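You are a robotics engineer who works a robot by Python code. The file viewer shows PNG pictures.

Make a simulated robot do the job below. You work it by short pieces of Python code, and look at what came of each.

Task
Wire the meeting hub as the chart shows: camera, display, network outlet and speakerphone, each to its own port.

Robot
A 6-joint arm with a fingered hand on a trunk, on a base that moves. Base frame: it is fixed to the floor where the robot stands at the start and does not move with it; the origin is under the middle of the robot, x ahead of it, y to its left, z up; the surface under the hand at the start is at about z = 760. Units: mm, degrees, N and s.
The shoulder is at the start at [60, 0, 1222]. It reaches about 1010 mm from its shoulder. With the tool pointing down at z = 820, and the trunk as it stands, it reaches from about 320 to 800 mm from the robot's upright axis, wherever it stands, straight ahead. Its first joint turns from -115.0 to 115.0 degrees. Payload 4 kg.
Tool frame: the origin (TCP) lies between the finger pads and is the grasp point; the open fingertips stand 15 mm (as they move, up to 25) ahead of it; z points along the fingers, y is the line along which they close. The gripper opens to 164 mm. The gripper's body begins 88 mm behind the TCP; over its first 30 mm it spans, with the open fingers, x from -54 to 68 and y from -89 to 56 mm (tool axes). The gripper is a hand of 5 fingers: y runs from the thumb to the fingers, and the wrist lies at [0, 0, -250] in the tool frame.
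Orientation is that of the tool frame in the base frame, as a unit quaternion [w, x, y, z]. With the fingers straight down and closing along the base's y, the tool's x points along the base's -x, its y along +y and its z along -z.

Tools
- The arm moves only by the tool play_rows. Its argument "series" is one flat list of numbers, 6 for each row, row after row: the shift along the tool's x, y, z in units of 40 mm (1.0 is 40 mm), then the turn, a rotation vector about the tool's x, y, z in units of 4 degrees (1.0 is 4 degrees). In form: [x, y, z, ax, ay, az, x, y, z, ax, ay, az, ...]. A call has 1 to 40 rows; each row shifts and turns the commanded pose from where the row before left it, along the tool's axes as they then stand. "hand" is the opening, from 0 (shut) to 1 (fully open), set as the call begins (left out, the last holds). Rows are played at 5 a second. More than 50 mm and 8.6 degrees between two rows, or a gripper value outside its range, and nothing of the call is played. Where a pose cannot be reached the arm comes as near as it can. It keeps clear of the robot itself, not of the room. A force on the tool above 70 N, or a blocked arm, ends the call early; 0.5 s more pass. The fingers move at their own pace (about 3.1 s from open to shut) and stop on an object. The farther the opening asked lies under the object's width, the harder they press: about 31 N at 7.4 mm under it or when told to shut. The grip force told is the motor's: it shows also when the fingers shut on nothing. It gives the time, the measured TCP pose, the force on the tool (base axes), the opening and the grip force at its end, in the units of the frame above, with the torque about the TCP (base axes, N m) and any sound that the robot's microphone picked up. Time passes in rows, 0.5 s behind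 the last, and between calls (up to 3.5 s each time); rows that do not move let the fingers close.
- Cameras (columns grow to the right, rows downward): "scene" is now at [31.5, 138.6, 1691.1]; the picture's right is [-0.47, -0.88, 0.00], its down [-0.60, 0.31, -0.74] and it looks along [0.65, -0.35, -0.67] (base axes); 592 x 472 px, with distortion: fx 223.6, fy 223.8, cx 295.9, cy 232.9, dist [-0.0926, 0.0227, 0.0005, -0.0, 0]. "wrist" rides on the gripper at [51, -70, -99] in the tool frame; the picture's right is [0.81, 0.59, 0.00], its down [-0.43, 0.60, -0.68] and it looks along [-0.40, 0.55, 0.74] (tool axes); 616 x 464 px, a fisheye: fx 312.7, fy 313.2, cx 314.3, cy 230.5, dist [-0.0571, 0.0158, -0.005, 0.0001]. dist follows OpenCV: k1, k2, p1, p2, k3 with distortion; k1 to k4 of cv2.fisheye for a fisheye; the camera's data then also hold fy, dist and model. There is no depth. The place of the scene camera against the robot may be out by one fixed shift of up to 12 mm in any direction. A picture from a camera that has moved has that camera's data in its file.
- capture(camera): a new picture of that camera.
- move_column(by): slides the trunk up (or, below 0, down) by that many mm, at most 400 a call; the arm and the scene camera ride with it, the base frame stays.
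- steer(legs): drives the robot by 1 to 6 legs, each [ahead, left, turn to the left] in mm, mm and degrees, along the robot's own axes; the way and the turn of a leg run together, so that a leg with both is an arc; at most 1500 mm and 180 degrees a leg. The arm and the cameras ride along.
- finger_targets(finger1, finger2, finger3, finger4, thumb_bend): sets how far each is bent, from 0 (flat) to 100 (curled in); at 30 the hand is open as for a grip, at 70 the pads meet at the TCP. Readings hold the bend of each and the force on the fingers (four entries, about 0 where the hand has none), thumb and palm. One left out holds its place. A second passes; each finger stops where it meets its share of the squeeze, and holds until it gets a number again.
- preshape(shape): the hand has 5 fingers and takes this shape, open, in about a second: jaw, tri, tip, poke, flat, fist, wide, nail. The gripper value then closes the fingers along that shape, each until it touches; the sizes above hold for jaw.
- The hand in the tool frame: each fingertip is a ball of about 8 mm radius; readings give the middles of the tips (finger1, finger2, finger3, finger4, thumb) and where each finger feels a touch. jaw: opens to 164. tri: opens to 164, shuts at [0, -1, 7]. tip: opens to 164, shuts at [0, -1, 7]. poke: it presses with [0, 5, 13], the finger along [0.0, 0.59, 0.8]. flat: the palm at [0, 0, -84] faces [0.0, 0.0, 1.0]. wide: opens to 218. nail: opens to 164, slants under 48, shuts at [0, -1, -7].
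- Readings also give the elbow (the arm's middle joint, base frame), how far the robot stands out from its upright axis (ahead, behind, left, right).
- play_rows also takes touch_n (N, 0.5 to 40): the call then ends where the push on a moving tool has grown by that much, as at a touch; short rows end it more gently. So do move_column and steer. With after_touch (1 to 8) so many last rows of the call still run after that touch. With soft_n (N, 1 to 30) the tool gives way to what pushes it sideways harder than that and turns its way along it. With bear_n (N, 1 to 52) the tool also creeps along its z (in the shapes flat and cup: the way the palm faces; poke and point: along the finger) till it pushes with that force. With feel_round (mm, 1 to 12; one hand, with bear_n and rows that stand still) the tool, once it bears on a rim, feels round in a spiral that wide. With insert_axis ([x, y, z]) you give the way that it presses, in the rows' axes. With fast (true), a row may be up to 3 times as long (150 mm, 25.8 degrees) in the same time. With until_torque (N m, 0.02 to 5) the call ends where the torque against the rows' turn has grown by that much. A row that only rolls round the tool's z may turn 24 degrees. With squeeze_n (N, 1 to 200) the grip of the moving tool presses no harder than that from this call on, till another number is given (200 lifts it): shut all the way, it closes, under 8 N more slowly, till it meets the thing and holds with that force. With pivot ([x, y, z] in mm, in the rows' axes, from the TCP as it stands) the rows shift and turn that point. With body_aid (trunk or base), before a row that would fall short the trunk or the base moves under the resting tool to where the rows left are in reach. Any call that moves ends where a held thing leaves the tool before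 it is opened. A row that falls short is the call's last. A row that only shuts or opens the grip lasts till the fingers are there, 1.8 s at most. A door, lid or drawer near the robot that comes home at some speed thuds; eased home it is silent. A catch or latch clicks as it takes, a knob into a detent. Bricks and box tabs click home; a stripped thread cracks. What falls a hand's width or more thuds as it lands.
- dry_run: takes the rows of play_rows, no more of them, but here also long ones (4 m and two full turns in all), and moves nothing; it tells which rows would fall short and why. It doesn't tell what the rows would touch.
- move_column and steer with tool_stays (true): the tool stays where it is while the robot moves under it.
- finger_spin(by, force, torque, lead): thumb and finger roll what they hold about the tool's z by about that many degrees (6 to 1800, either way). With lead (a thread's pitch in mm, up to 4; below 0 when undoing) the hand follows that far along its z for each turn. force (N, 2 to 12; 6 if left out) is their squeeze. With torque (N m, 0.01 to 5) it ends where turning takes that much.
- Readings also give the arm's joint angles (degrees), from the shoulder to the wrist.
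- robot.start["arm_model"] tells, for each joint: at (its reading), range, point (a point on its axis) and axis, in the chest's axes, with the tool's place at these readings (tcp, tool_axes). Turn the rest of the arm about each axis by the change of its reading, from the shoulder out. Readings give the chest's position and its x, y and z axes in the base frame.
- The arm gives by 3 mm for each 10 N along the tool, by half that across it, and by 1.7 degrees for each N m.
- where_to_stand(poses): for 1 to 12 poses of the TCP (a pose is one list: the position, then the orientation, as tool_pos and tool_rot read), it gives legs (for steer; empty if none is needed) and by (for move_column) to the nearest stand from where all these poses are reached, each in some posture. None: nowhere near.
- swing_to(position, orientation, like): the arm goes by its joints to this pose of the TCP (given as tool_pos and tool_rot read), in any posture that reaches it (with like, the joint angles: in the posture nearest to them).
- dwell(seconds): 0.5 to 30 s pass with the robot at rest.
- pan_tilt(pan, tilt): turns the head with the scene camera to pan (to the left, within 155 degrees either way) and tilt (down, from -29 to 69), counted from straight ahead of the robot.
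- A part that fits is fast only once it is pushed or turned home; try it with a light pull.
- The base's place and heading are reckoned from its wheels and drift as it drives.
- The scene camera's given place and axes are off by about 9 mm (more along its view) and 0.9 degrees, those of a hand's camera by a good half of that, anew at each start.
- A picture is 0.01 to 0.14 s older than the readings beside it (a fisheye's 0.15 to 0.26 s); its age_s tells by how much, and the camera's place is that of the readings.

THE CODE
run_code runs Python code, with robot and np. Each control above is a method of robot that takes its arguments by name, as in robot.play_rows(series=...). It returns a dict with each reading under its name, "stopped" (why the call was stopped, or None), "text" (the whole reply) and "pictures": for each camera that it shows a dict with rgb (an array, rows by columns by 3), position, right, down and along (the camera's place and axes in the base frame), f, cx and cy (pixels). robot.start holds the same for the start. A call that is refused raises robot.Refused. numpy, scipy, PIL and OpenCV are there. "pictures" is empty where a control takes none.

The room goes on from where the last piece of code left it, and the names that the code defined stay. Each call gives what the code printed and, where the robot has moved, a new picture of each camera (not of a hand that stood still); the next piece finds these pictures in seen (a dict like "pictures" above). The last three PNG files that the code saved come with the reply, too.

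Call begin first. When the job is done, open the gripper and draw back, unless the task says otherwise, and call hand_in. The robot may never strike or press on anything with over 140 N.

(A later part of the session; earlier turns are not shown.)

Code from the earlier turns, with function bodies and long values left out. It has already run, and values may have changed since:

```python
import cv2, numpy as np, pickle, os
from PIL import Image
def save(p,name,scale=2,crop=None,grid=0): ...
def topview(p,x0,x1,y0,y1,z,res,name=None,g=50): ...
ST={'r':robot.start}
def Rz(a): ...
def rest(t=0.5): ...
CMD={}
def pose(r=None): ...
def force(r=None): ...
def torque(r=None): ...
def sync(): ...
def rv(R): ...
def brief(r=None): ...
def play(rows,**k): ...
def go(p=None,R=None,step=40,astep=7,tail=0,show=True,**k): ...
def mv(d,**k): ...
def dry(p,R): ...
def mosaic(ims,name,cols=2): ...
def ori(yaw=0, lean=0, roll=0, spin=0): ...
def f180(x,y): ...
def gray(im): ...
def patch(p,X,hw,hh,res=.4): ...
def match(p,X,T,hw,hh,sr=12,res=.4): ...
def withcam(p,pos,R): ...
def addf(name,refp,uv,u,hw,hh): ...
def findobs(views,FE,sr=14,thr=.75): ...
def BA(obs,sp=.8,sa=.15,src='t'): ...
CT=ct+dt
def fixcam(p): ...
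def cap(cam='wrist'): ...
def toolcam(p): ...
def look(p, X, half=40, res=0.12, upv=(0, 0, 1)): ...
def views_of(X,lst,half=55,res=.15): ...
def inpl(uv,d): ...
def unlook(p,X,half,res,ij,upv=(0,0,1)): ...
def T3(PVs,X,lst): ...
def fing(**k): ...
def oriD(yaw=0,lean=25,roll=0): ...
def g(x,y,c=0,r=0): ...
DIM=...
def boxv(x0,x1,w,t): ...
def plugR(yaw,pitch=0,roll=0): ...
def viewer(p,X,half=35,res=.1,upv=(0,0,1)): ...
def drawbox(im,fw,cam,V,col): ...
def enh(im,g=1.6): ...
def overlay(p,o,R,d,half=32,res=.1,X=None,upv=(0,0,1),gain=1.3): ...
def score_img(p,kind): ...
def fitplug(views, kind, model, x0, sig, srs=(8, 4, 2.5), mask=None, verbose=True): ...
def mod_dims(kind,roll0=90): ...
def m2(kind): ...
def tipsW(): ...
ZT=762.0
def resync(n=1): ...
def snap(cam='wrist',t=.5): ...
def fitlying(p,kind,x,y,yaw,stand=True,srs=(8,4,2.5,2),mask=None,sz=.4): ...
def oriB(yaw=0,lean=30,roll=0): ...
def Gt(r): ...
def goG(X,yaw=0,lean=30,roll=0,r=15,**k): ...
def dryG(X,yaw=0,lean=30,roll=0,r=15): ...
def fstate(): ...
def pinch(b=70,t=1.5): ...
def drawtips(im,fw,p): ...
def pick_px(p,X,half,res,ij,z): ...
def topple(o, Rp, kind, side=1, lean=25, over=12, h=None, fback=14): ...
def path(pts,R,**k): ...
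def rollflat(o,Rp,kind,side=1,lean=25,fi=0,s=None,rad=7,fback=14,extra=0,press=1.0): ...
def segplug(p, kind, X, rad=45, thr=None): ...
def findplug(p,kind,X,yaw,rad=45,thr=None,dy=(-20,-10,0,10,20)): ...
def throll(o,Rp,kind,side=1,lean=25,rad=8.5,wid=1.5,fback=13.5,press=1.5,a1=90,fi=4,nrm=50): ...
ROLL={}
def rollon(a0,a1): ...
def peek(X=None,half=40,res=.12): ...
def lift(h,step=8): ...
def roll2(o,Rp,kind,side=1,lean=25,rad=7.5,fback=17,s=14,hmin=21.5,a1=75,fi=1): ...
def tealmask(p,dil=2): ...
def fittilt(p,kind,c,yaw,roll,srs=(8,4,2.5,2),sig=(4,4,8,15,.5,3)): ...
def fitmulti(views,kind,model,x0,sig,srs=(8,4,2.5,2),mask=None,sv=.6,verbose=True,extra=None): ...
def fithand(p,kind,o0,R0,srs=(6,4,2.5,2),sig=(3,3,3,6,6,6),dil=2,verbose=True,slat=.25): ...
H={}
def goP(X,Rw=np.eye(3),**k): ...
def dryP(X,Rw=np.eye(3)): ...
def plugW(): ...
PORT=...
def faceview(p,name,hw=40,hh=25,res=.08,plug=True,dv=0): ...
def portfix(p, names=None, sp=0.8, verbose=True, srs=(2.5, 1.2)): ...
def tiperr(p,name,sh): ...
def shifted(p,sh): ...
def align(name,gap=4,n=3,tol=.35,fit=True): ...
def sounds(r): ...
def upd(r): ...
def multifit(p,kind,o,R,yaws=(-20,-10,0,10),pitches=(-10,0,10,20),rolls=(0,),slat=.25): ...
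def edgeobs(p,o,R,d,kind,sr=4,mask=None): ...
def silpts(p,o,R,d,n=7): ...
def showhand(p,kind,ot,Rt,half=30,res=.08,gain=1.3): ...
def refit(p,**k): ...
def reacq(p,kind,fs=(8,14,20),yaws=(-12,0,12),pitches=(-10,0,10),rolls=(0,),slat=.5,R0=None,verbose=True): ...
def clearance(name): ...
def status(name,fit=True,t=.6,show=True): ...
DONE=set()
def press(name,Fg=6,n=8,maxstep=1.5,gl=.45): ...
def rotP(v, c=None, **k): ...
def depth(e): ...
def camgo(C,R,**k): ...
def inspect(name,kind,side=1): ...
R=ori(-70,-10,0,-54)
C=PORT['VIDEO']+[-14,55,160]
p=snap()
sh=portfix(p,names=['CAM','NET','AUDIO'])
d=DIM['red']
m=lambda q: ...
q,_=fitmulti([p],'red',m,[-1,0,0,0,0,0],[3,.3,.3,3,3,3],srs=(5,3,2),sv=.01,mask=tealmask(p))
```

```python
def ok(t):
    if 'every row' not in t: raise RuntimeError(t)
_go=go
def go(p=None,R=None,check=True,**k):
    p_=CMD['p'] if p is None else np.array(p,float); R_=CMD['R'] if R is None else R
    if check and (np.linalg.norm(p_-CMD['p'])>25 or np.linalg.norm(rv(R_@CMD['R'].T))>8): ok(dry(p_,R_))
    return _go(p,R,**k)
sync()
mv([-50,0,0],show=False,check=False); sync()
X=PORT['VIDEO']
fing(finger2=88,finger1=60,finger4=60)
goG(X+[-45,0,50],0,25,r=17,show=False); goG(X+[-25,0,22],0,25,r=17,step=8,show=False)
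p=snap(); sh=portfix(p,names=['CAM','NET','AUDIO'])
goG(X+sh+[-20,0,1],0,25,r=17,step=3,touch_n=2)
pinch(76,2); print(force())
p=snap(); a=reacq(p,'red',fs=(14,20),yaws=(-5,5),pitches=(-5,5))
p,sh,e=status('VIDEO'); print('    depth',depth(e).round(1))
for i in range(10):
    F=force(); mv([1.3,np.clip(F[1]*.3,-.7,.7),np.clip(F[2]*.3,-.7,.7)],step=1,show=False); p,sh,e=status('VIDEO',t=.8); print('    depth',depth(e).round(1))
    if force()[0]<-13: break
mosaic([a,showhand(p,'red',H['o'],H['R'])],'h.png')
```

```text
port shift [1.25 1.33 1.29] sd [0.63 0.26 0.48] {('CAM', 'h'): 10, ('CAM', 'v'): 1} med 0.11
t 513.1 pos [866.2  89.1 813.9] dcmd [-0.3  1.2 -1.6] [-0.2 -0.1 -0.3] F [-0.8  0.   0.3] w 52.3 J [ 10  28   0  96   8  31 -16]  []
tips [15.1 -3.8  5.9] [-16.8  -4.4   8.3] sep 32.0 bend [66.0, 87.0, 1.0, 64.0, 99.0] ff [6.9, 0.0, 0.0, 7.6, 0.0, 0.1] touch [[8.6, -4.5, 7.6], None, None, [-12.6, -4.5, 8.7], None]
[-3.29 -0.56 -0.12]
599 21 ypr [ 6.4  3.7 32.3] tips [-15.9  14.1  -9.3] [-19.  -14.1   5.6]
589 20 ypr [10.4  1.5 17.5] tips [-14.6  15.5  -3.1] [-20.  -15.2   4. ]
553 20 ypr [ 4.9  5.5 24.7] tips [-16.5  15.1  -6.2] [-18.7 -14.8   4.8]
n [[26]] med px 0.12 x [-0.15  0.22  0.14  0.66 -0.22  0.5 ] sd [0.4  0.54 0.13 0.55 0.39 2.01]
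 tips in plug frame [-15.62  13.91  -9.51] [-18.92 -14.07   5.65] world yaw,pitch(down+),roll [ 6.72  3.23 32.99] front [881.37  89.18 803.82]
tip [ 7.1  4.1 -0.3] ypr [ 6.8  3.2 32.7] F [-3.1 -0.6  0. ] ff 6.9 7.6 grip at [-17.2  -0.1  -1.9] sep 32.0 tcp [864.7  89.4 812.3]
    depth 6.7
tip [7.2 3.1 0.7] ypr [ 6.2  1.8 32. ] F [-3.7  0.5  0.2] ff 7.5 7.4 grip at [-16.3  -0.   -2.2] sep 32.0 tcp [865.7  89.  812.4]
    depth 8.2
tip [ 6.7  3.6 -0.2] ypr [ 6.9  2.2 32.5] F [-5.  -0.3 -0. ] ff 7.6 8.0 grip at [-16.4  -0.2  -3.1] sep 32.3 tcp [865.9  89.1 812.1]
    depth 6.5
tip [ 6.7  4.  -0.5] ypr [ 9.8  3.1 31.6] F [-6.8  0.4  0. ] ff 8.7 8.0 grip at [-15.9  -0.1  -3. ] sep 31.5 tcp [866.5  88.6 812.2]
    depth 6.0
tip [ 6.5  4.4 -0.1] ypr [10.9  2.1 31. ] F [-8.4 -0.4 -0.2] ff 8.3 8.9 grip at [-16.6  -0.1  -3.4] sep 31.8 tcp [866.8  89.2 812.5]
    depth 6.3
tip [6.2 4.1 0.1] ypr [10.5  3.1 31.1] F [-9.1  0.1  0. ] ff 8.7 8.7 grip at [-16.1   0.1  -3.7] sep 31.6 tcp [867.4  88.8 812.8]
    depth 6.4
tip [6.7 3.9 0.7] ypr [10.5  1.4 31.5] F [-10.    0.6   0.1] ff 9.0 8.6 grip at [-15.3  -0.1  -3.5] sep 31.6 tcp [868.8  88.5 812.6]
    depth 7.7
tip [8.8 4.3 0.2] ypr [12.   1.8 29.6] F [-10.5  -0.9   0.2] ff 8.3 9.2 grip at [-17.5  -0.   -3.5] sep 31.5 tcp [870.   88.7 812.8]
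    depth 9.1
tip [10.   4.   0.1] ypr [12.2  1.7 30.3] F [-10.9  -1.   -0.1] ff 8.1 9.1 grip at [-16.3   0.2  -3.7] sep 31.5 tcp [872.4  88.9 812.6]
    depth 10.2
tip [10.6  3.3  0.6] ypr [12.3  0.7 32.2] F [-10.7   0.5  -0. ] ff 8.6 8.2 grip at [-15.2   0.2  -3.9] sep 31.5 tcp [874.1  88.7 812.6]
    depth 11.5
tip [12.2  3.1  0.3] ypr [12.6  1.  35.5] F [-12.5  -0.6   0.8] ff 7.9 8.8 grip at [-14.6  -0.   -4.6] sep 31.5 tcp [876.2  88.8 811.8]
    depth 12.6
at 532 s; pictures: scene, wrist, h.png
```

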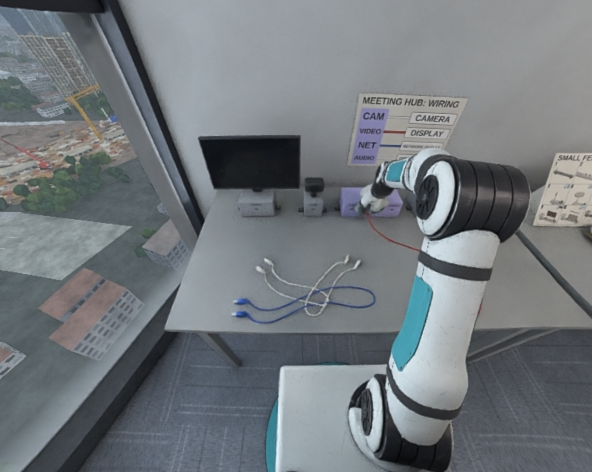

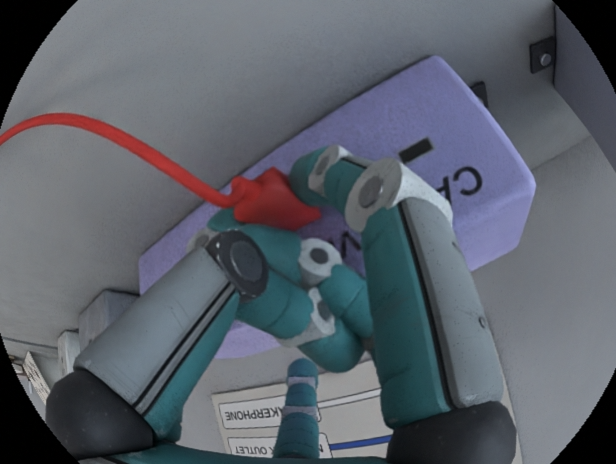

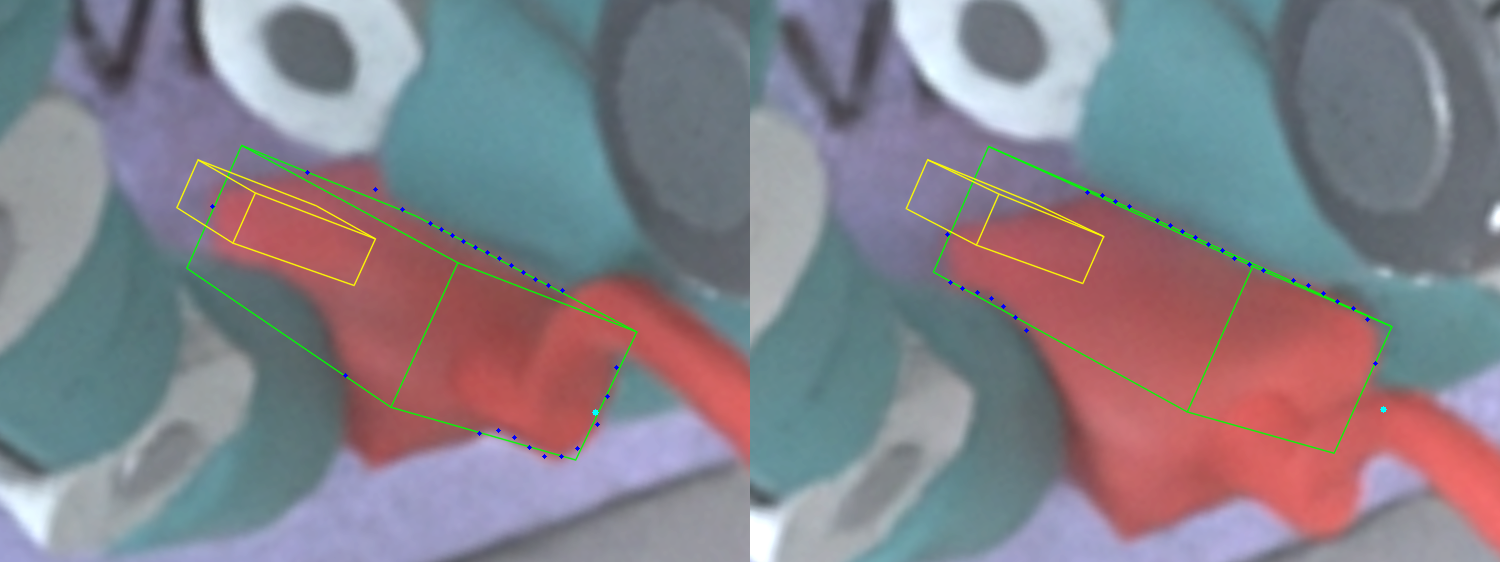

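```python
def unload(goal=0,n=14):
    for i in range(n):
        F=force()
        if abs(F[0]-goal)<.9 and max(abs(F[1:]))<1.2: break
        mv(np.clip((F-[goal,0,0])*[.45,.3,.3],-2,2),step=1,show=False); rest(.6)
    print('unloaded',force().round(1))
def letgo():
    fing(finger1=61,finger4=61); rest(1); fstate()
    mv([-4,0,10],step=3,show=False); mv([-25,0,40],step=8,show=False)
unload()
# how hard can the pinch get? (plug is held by the port)
for b in (82,90):
    pinch(b,2); print(force().round(1))
unload(); letgo(); DONE.add('VIDEO')
goG([760,86,880],0,25); p=snap()
```

```text
unloaded [ 0.   0.8 -0.4]
tips [14.5 -3.1  6.7] [-16.9  -4.4   8.3] sep 31.5 bend [66.0, 87.0, 1.0, 65.0, 100.0] ff [9.2, 0.1, 0.0, 7.8, 0.0, 0.0] touch [[9.1, -2.6, 6.7], None, None, [-12.5, -3.6, 8.5], None]
[-1.   1.4 -0.2]
tips [14.5 -3.1  6.7] [-16.9  -4.4   8.3] sep 31.5 bend [66.0, 86.0, 1.0, 65.0, 100.0] ff [9.5, 0.0, 0.0, 8.4, 0.0, 0.0] touch [[10.2, -2.6, 6.3], None, None, [-11.1, -4.5, 6.7], None]
[-1.9  1.2  0.1]
unloaded [ 0.4 -0.8  0.1]
tips [24.9 -7.8  7.2] [-24.8  -8.3   6.8] sep 49.7 bend [61.0, 86.0, 1.0, 61.0, 100.0] ff [0.0, 0.1, 0.0, 0.0, 0.0, 0.0] touch None
t 554.2 pos [762.   84.1 888.5] dcmd [ 0.8 -1.9  0.2] [ 0.6 -0.2  0.3] F [0.7 0.7 0. ] w 50.1 J [ 14   8   0 113  11  36 -21]  []
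at 555 s; pictures: scene, wrist
```

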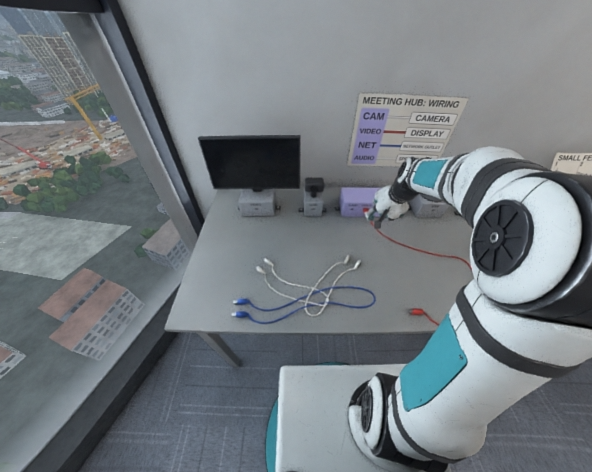

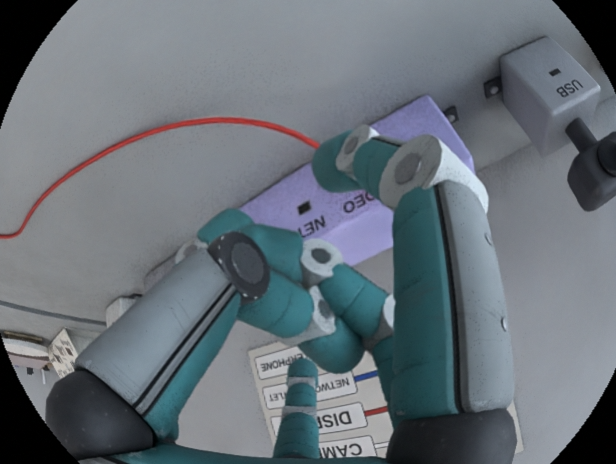

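```python
def hover(X,yaw,lean,h=48,via=True):
    X=np.array([X[0],X[1],ZT+h],float)
    goG(X+[0,0,45],yaw,lean,show=False,step=25); goG(X,yaw,lean,show=False,step=10); return snap()
def yawof(R): return np.degrees(np.arctan2(R[1,0],R[0,0]))
def pickstand(o,Rp,kind,lean=10,rev=False,fback=14,b=72):
    yaw=yawof(Rp)+(180 if rev else 0); X=o+Rp@[-fback,0,0]; X[2]=ZT+max(11.5,DIM[kind]['W']/2+2)
    goG(X+[0,0,22],yaw,lean,r=13,step=10,show=False); r=goG(X,yaw,lean,r=13,step=4,touch_n=2.5,show=False)
    pinch(b,1.5); return X,yaw
fing(finger1=63,finger4=63,finger2=86)
goG([620,20,900],45,15,show=False)
p=hover([467,8],92,10)
o,Rp,d=findplug(p,'red',[467,8],92)
Image.fromarray(overlay(p,o,Rp,d,45,.12)).save('a.png')
```

```text
red front [468.3  22.3] yaw 83.4 table 762.0 n 49
at 562 s; pictures: scene, wrist, a.png
```

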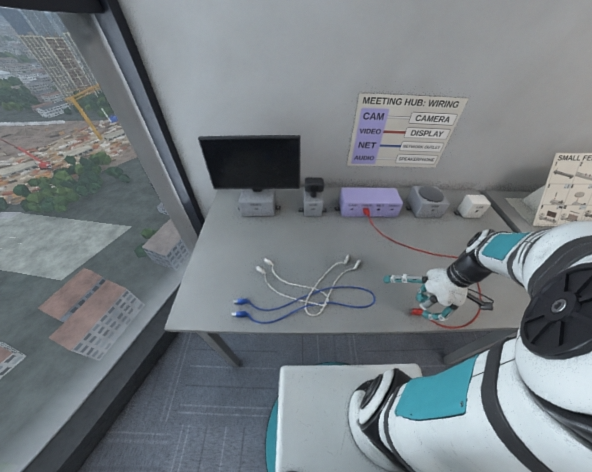

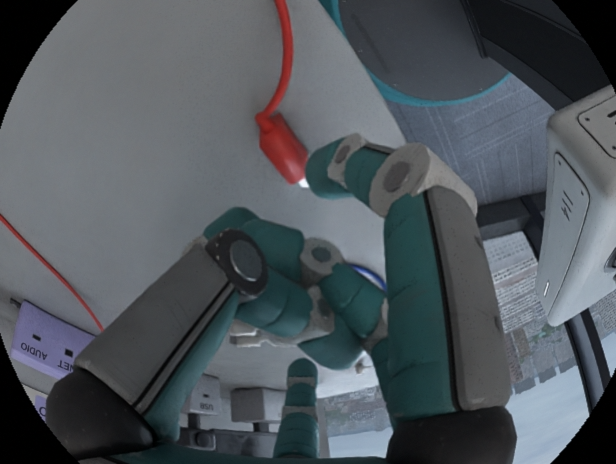

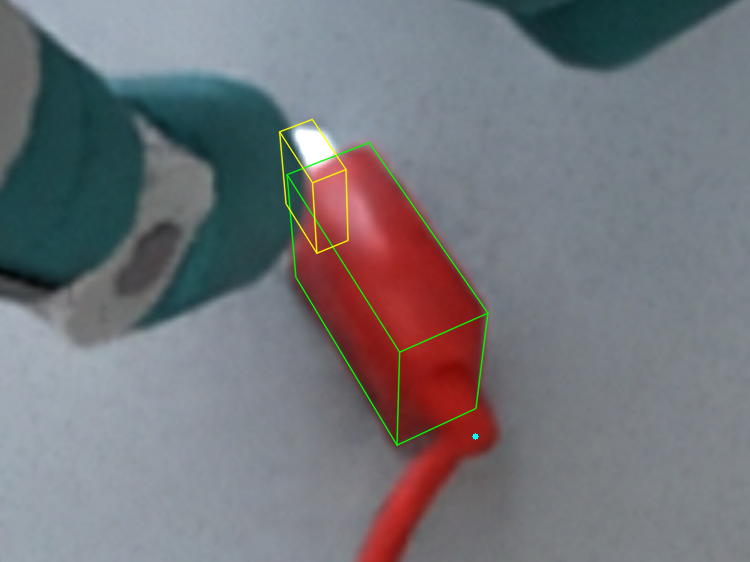

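```python
Xg,yaw=pickstand(o,Rp,'red')
goG(Xg+[0,0,30],yaw,10,step=8,show=False); fstate()
goG([560,-20,900],yaw,10,step=15,show=False); fstate()
goG([720,20,930],yaw,10,step=15); fstate()
```

```text
tips [11.2 -1.9  7.8] [-10.5  -1.4   7.7] sep 21.7 bend [68.0, 85.0, 1.0, 68.0, 100.0] ff [7.1, 0.0, 0.1, 7.6, 0.0, 0.0] touch [[6.2, -1.9, 7.5], None, None, [-4.9, -2.0, 8.1], None]
tips [11.2 -1.9  7.8] [-10.5  -1.4   7.7] sep 21.7 bend [68.0, 85.0, 1.0, 68.0, 98.0] ff [7.1, 0.1, 0.1, 7.0, 0.0, 0.0] touch [[6.0, -2.4, 8.0], None, None, [-4.6, -2.0, 8.7], None]
tips [11.2 -1.9  7.8] [-10.5  -1.4   7.7] sep 21.7 bend [68.0, 85.0, 1.0, 68.0, 99.0] ff [6.9, 0.1, 0.0, 7.0, 0.0, 0.1] touch [[6.1, -2.8, 8.1], None, None, [-5.0, -2.2, 7.8], None]
t 574.0 pos [722.2  23.  934.9] dcmd [ 1.8 -0.4 -2.8] [ 0.1 -0.  -0. ] F [ 0.7 -0.5  0.3] w 43.9 J [  22   18    0   89   10   76 -109]  []
tips [11.2 -1.9  7.8] [-10.5  -1.4   7.7] sep 21.7 bend [68.0, 85.0, 1.0, 68.0, 100.0] ff [6.9, 0.0, 0.0, 7.0, 0.0, 0.0] touch [[5.3, -1.9, 8.0], None, None, [-4.9, -1.9, 8.0], None]
at 574 s; pictures: scene, wrist
```

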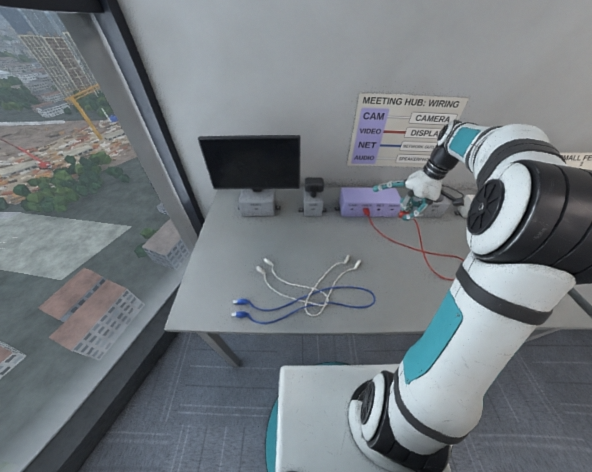

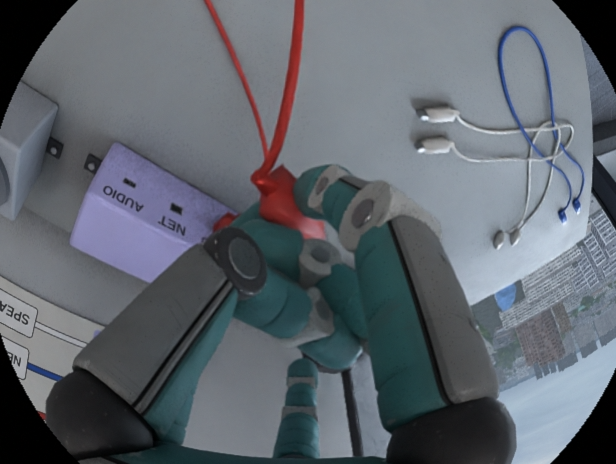

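```python
goG([770,200,930],50,22,step=15); ps1=cap('scene')
goG([770,400,920],50,22,step=15); ps2=cap('scene'); fstate()
mosaic([save(q,None,3,(170,150,560,350)) for q in (ps1,ps2)],'a.png',1)
```

```text
t 577.3 pos [771.1 200.3 936.9] dcmd [ 0.  -1.  -1.3] [0.2 0.  0.2] F [0.2 0.2 0. ] w 43.0 J [  7  12   0 100  22  58 -67]  []
t 580.6 pos [770.8 402.9 926.4] dcmd [-0.3  1.6 -1.8] [0.2 0.  0.2] F [-0.6 -0.4 -0.7] w 43.1 J [-16  14   0  97  16  51 -43]  []
tips [11.2 -1.9  7.8] [-10.5  -1.4   7.7] sep 21.7 bend [68.0, 85.0, 1.0, 68.0, 99.0] ff [6.9, 0.0, 0.0, 7.0, 0.0, 0.1] touch [[6.2, -2.6, 7.5], None, None, [-4.9, -1.8, 8.1], None]
at 581 s; pictures: scene, wrist, a.png
```

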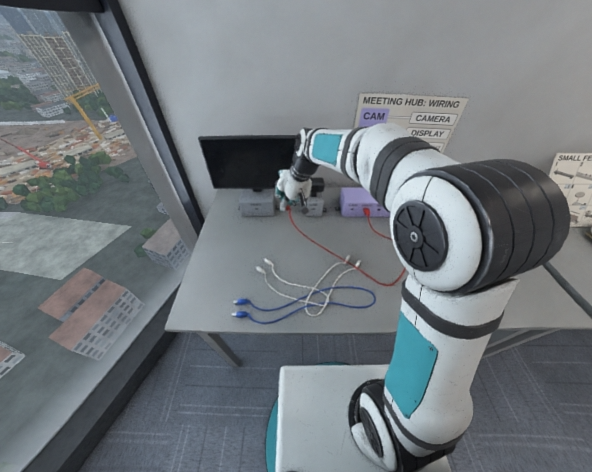

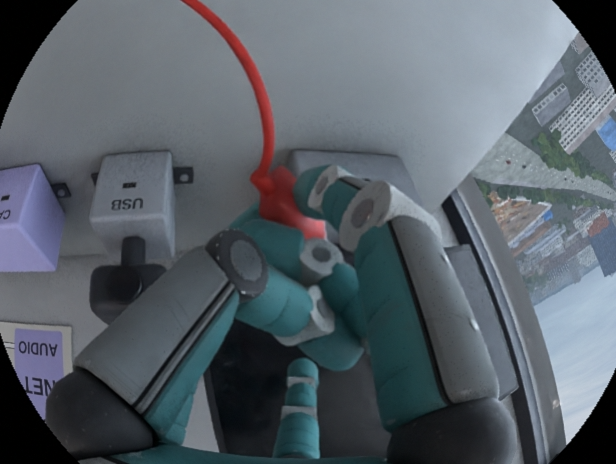

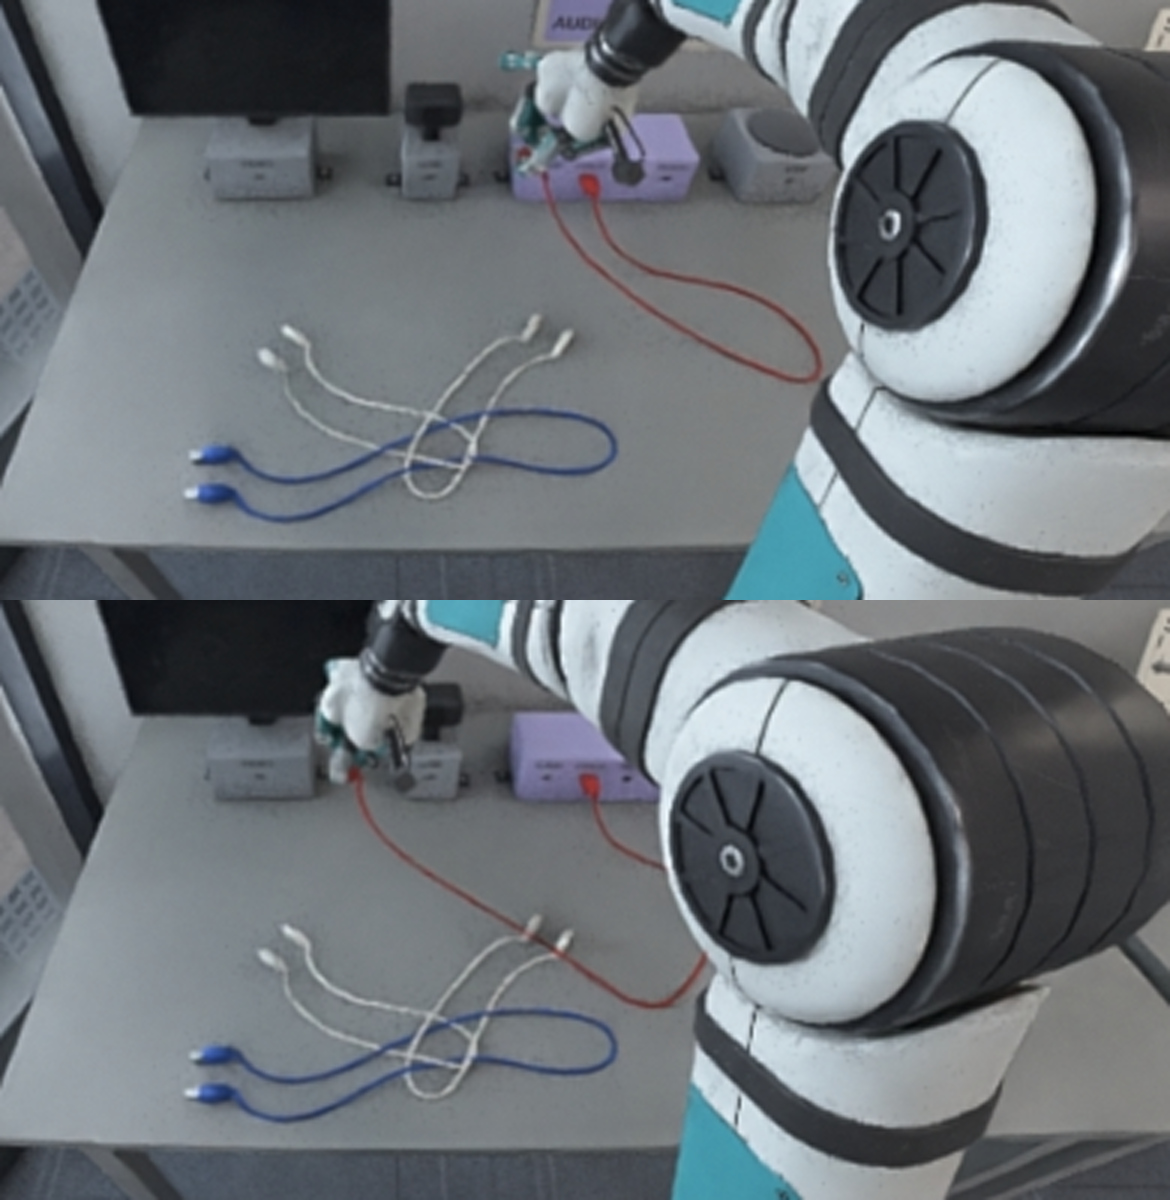

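```python
print(dryG([790,640,940],50,25))
goG([790,560,950],50,25,step=12); ps1=cap('scene')
print(dryG([790,690,950],55,30))
goG([790,690,950],55,30,step=10,touch_n=2.5); ps2=cap('scene'); fstate()
mosaic([save(q,None,3,(170,150,560,350)) for q in (ps1,ps2)],'a.png',1)
```

```text
every row is in reach

t 584.1 pos [790.6 561.5 956.7] dcmd [-0.2  0.6 -1.6] [-0.  -0.1  0. ] F [-0.9  0.2  0.5] w 43.1 J [-30  25   0  80  11  52 -25]  []
every row is in reach

t 590.8 pos [790.1 690.6 957.9] dcmd [-0.2  0.2 -0.5] [-0.1 -0.1 -0.1] F [-0.4  0.2 -0.6] w 43.8 J [-38  35   0  65  11  51 -21]  []
tips [11.2 -1.9  7.8] [-10.5  -1.4   7.7] sep 21.7 bend [68.0, 85.0, 1.0, 68.0, 100.0] ff [6.8, 0.0, 0.0, 7.0, 0.0, 0.0] touch [[6.2, -2.7, 8.2], None, None, [-5.2, -2.6, 7.8], None]
at 591 s; pictures: scene, wrist, a.png
```

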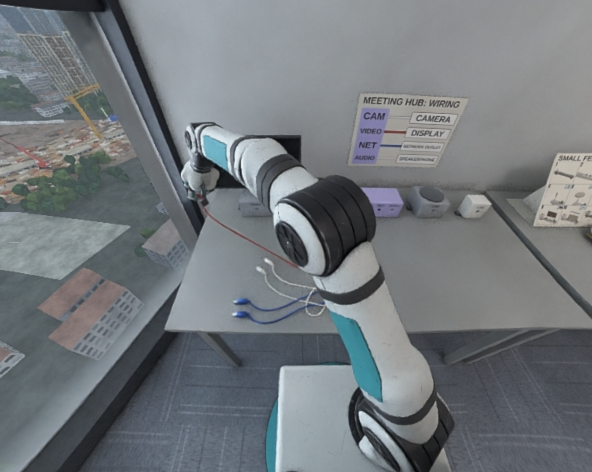

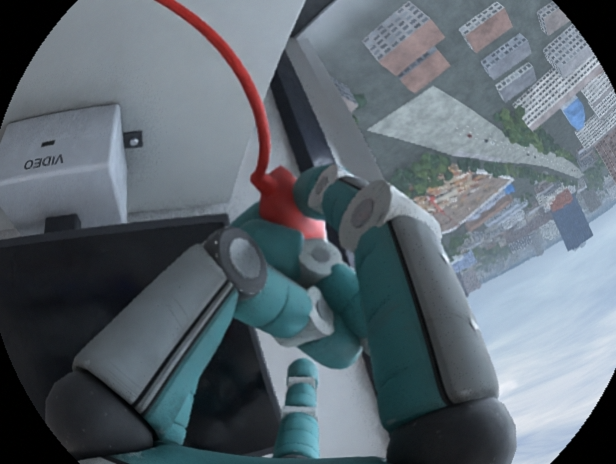

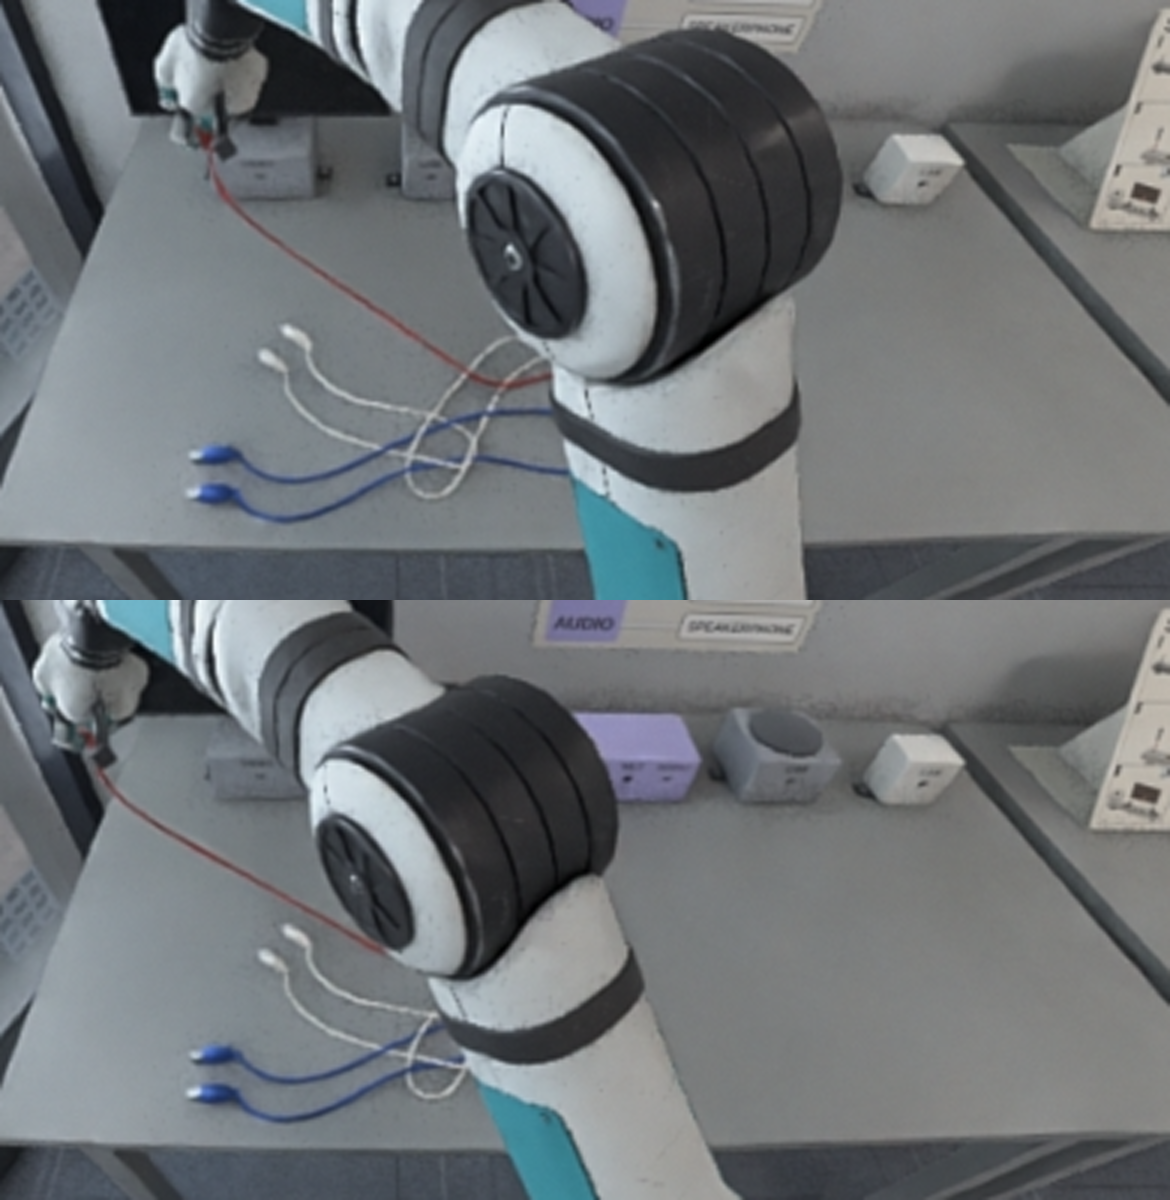

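```python
def setdown(X,yaw,lean,kind):
    h=max(11.5,DIM[kind]['W']/2+2)
    goG([X[0],X[1],ZT+h+25],yaw,lean,r=13,step=10,show=False)
    r=goG([X[0],X[1],ZT+h-2],yaw,lean,r=13,step=1.5,touch_n=1.2,show=False); rest(); print('F',force().round(1),'tip h',(tipsW()[[0,3],2]-ZT).round(1))
    fing(finger1=62,finger4=62); rest(.7); lift(40)
goG([765,620,860],45,15,step=10,show=False)
setdown([760,610],45,10,'red')
goG([650,600,900],45,15,show=False)
ps=snap('scene'); topview(ps,380,950,-300,780,764,.8,'a.png',100)
```

```text
t 599.8 pos [762.1 613.1 780.9] dcmd [0. 0. 0.] [0. 0. 0.] F [ 0.1 -0.3  1.3] w 43.3 J [-37  43   0  74   2  54  -9] STOP: stopped in row 19: the force on the tool changed by as much as was asked; the commanded pose now lies on the row's line, as far along as the tool got []
F [-0.  -0.2  1.4] tip h [10.6 11.1]
at 605 s; pictures: scene, wrist, a.png
```

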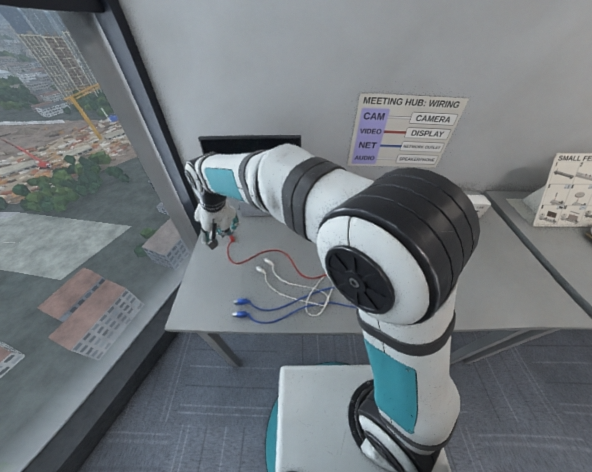

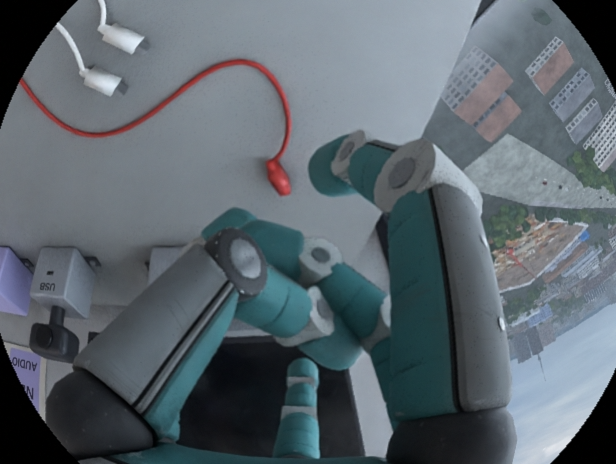

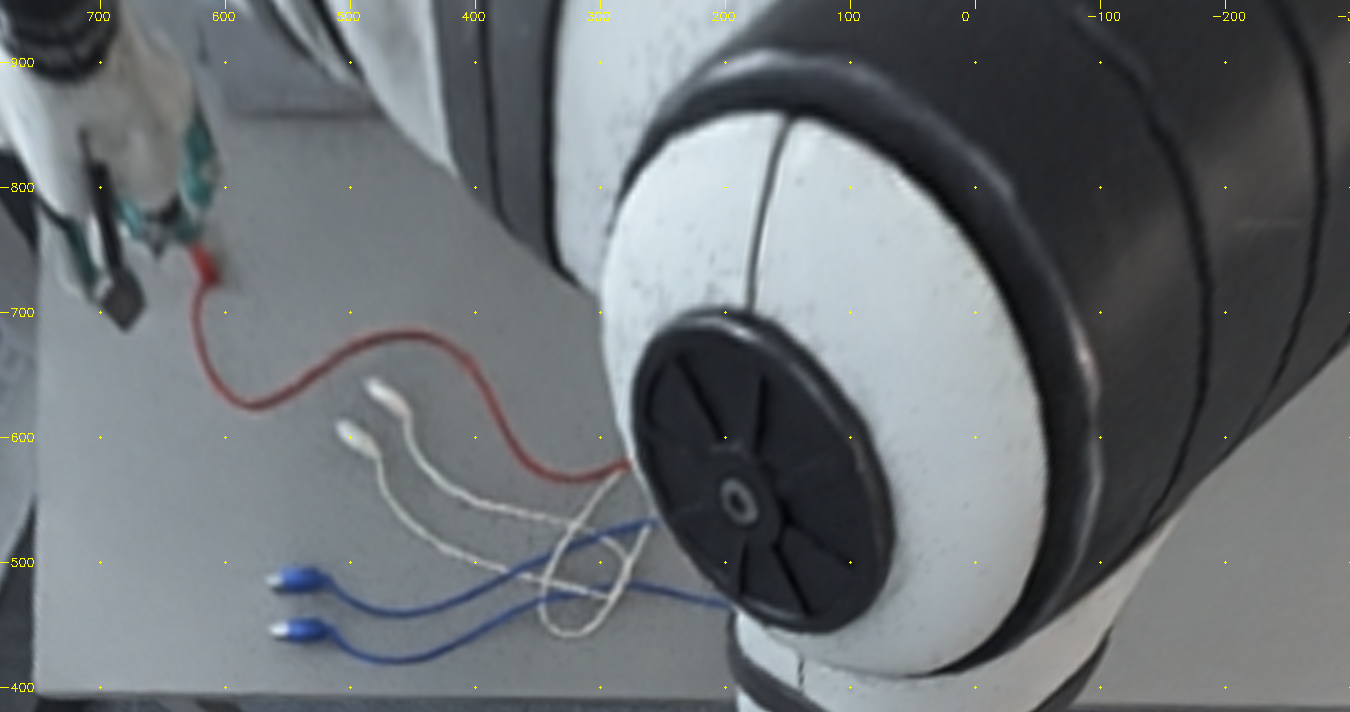

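```python
def hp(i,lean):
    t=np.array(ST['r']['fingertips'])[i]; return oriB(0,lean)@(t-Gt(17))
def prep(kind,X,yaw,lean,hold=77,f3=0,bo=58):
    fing(finger1=bo,finger4=bo,finger2=hold,finger3=f3,thumb_bend=100); rest(2)
    p=hover(X,yaw,lean,h=45); o,Rp,d=findplug(p,kind,X,yaw)
    return p,o,Rp
def doroll(o,Rp,kind,lean,fback=20,s=None,rad=7,a1=75,side=1):
    d=DIM[kind]; hm=9.3+hp(1,lean)[2]-min(hp(0,lean)[2],hp(3,lean)[2]); print('hmin',hm.round(1))
    roll2(o,Rp,kind,side,lean,rad=rad,fback=fback,s=s or .69*d['W'],hmin=hm,a1=a1)
    p=snap(); Y=Rz(ROLL['yaw'])
    o,Rp,d=fittilt(p,kind,ROLL['c']+fback*Y[:,0],ROLL['yaw'],-18*side)
    G=p['tp']+p['tR']@Gt(17); print('front rel. grasp centre',((o-G)@Y).round(1),'tips h',(tipsW()[:,2]-ZT).round(1))
    return p,o,Rp
p,o,Rp=prep('red',[760,610],45,38,f3=32)
a0=overlay(p,o,Rp,DIM['red'],40,.1); print([hp(i,38).round(1) for i in range(5)])
p,o,Rp=doroll(o,Rp,'red',38)
mosaic([a0,overlay(p,o,Rp,DIM['red'],40,.1)],'a.png')
```

```text
red front [772.7 621.2] yaw 28.9 table 761.1 n 55
[array([-4.2, 33.5, -3.6]), array([-5.3, -3.3, 10.4]), array([ 59.1, -50.5,  46.4]), array([ -3.8, -32.8,  -1.7]), array([-2.5,  0.2, 57.8])]
hmin 23.3
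start ff [0.0, 0.1, 0.1, 0.0, 0.0, 0.0] None
t 618.7 pos [767.  603.4 782. ] dcmd [ 1.9 -0.9  0.8] [ 0.  -0.4  0.2] F [0.2 0.2 0.1] w 53.6 J [-39  30   0 102 -35  11  42]  []
tips [ 33.5 -10.8   7.2] [-32.8  -9.3   6. ] sep 66.3 bend [57.0, 77.0, 32.0, 57.0, 100.0] ff [0.3, 0.0, 0.1, 0.0, 0.0, 0.0] touch None
front [779.6 607.8] yaw,roll,table,pitch [ 28.8 -10.3 761.8  -1.1]
front rel. grasp centre [13.  -2.4 -4.3] tips h [ 7.6 21.7 58.   9.6 69.1]
at 619 s; pictures: scene, wrist, a.png
```

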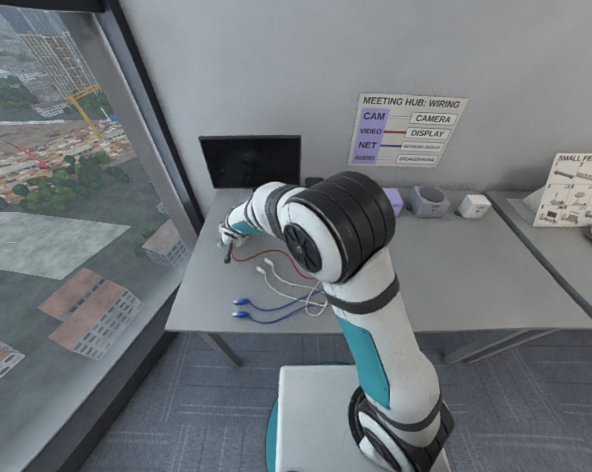

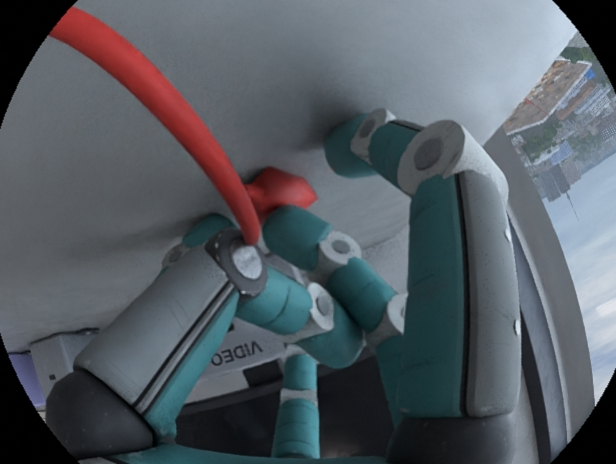

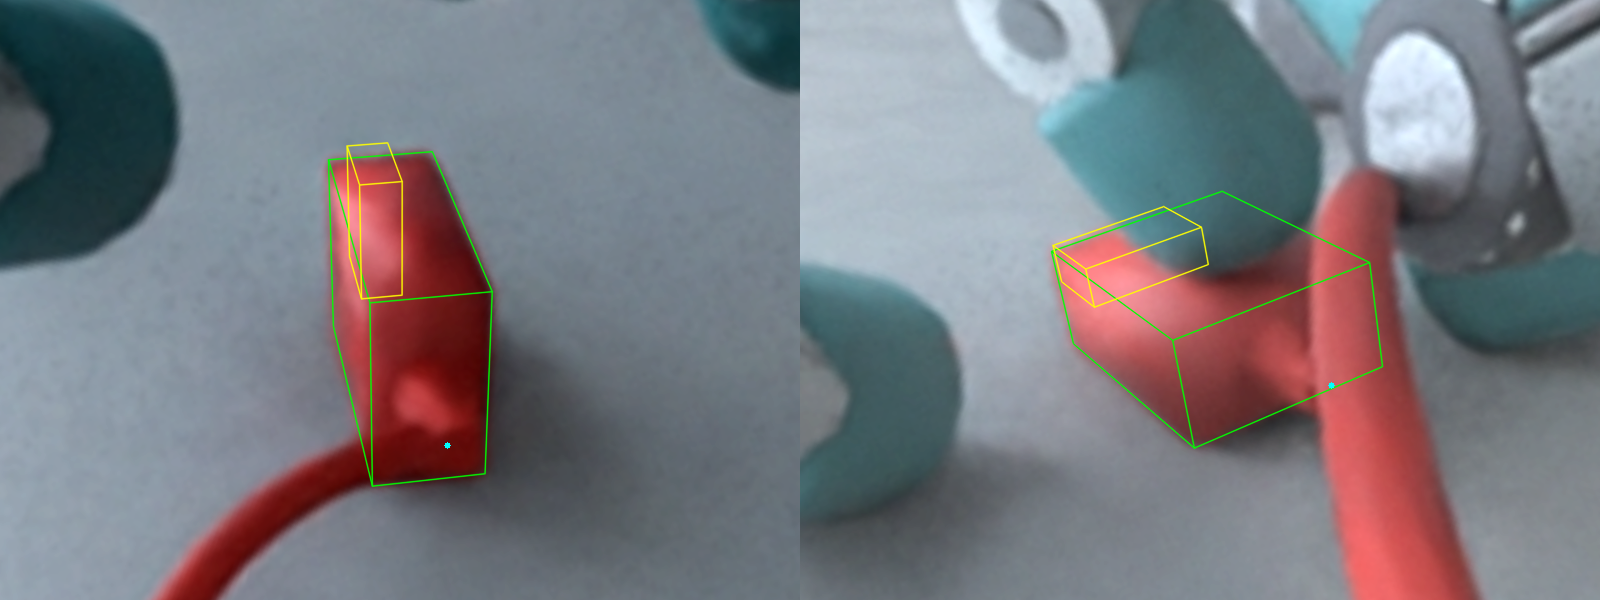

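```python
def settle(o,kind,back=0,lat=None,b=61.5,roll=-5):
    Y=Rz(ROLL['yaw']); pp,R=pose(); g=(o-(pp+R@Gt(17)))@Y
    fing(finger1=b,finger4=b)
    mv(Y@[-back,g[1] if lat is None else lat,0],step=1,show=False)
    r=mv([0,0,-6],step=.5,touch_n=1.3,show=False); p=snap(); fstate()
    o,Rp,d=fittilt(p,kind,o,ROLL['yaw'],roll)
    G=p['tp']+p['tR']@Gt(17); print('front rel. grasp centre',((o-G)@Y).round(1),'tips h',(tipsW()[:,2]-ZT).round(1),'F',force().round(1))
    return p,o,Rp
p,o,Rp=settle(o,'red',back=4)
Image.fromarray(overlay(p,o,Rp,DIM['red'],40,.1)).save('a.png')
```

```text
t 623.0 pos [763.7 599.3 778.9] dcmd [0. 0. 0.] [0. 0. 0.] F [-0.8 -0.5  3.5] w 49.1 J [-39  30   0 103 -36  10  43] STOP: stopped in row 5: the force on the tool changed by as much as was asked; the commanded pose now lies on the row's line, as far along as the tool got []
tips [25.1 -7.8  7.3] [-25.3  -8.3   5.9] sep 50.4 bend [61.0, 77.0, 32.0, 61.0, 99.0] ff [0.0, 1.5, 0.1, 0.0, 0.0, 0.1] touch [None, [1.3, -9.4, 5.3], None, None, None]
front [777.9 605.9] yaw,roll,table,pitch [ 26.9  -0.  760.5  -1.5]
front rel. grasp centre [15.1 -0.5 -4.2] tips h [ 6.3 17.4 55.   7.2 66. ] F [-0.  -0.7  2.4]
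at 624 s; pictures: scene, wrist, a.png
```

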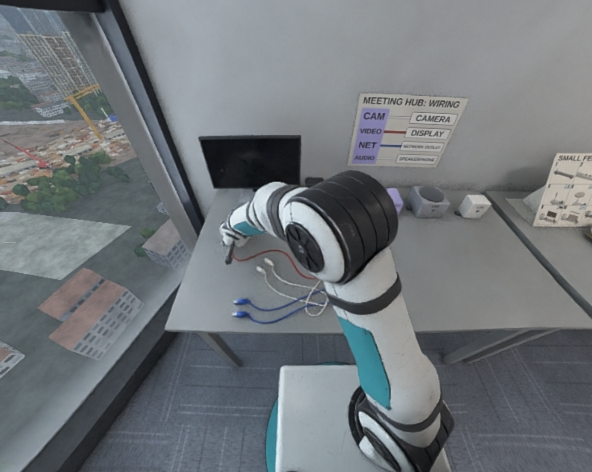

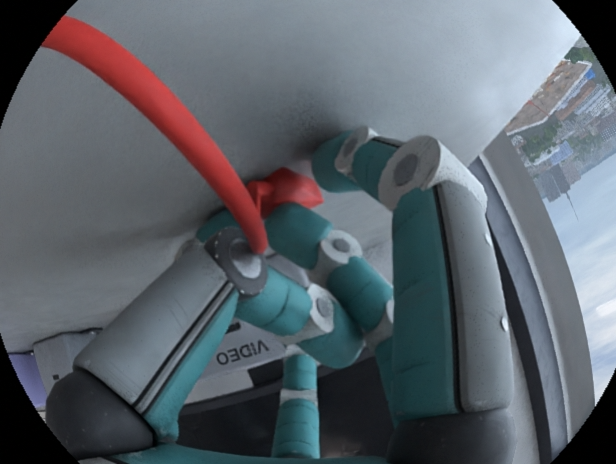

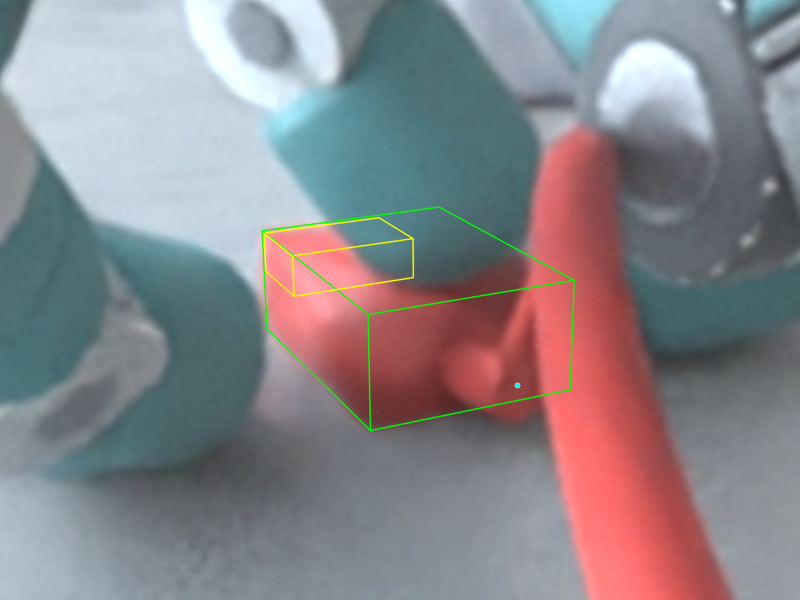

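```python
def grablift(o,Rp,kind,b=76,h=12):
    pp,R=pose(); H.update(kind=kind,o=R.T@(o-pp),R=R.T@Rp)
    pinch(b,1.5); mv([0,0,h],step=2,show=False); rest(.5); fstate()
    fing(finger2=88); rest(1.5); p=snap(); fstate()
    t=np.array(ST['r']['fingertips']); mid=(t[0]+t[3])/2; g=(mid-H['o'])@H['R']; print('mid in old plug frame',g.round(1))
    H['o']=H['o']+H['R']@[0,g[1],0]
    return p
p=grablift(o,Rp,'red')
a=refit(p,srs=(7,4,2.5,2),sig=(3,3,3,8,8,8))
mosaic([a,enh(viewer(p,p['tp']+p['tR']@(H['o']+H['R']@[-10,0,0]),30,.08)[0],1.3)],'h.png')
```

```text
tips [14.5 -4.   7.2] [-17.2  -3.7   7.6] sep 31.7 bend [66.0, 77.0, 32.0, 65.0, 100.0] ff [6.1, 1.2, 0.0, 6.4, 0.0, 0.1] touch [[9.7, -4.2, 8.9], [-0.7, -9.4, 4.8], None, [-10.7, -4.4, 8.8], None]
tips [12.2 -2.4  7. ] [-14.   -2.5   6.7] sep 26.2 bend [67.0, 77.0, 32.0, 67.0, 100.0] ff [4.4, 0.0, 0.1, 5.8, 0.0, 0.1] touch [[10.6, -6.7, 16.2], None, None, [-7.2, -3.9, 7.6], None]
tips [13.5 -2.8  6.8] [-13.   -2.9   6.5] sep 26.5 bend [67.0, 85.0, 32.0, 68.0, 100.0] ff [5.0, 0.0, 0.0, 4.9, 0.0, 0.0] touch [[10.5, -7.5, 16.5], None, None, [-7.5, -4.1, 9.8], None]
mid in old plug frame [-13.6   0.3   5.6]
n [[22]] med px 0.21 x [ 4.04  1.3   0.31 -2.55 -7.34  2.2 ] sd [0.88 0.55 0.54 2.51 0.72 0.88]
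 tips in plug frame [-16.68  12.32   7.95] [-17.04 -14.16   6.99] world yaw,pitch(down+),roll [29.27 -5.76 -2.65] front [780.01 609.63 778.84]
at 632 s; pictures: scene, wrist, h.png
```

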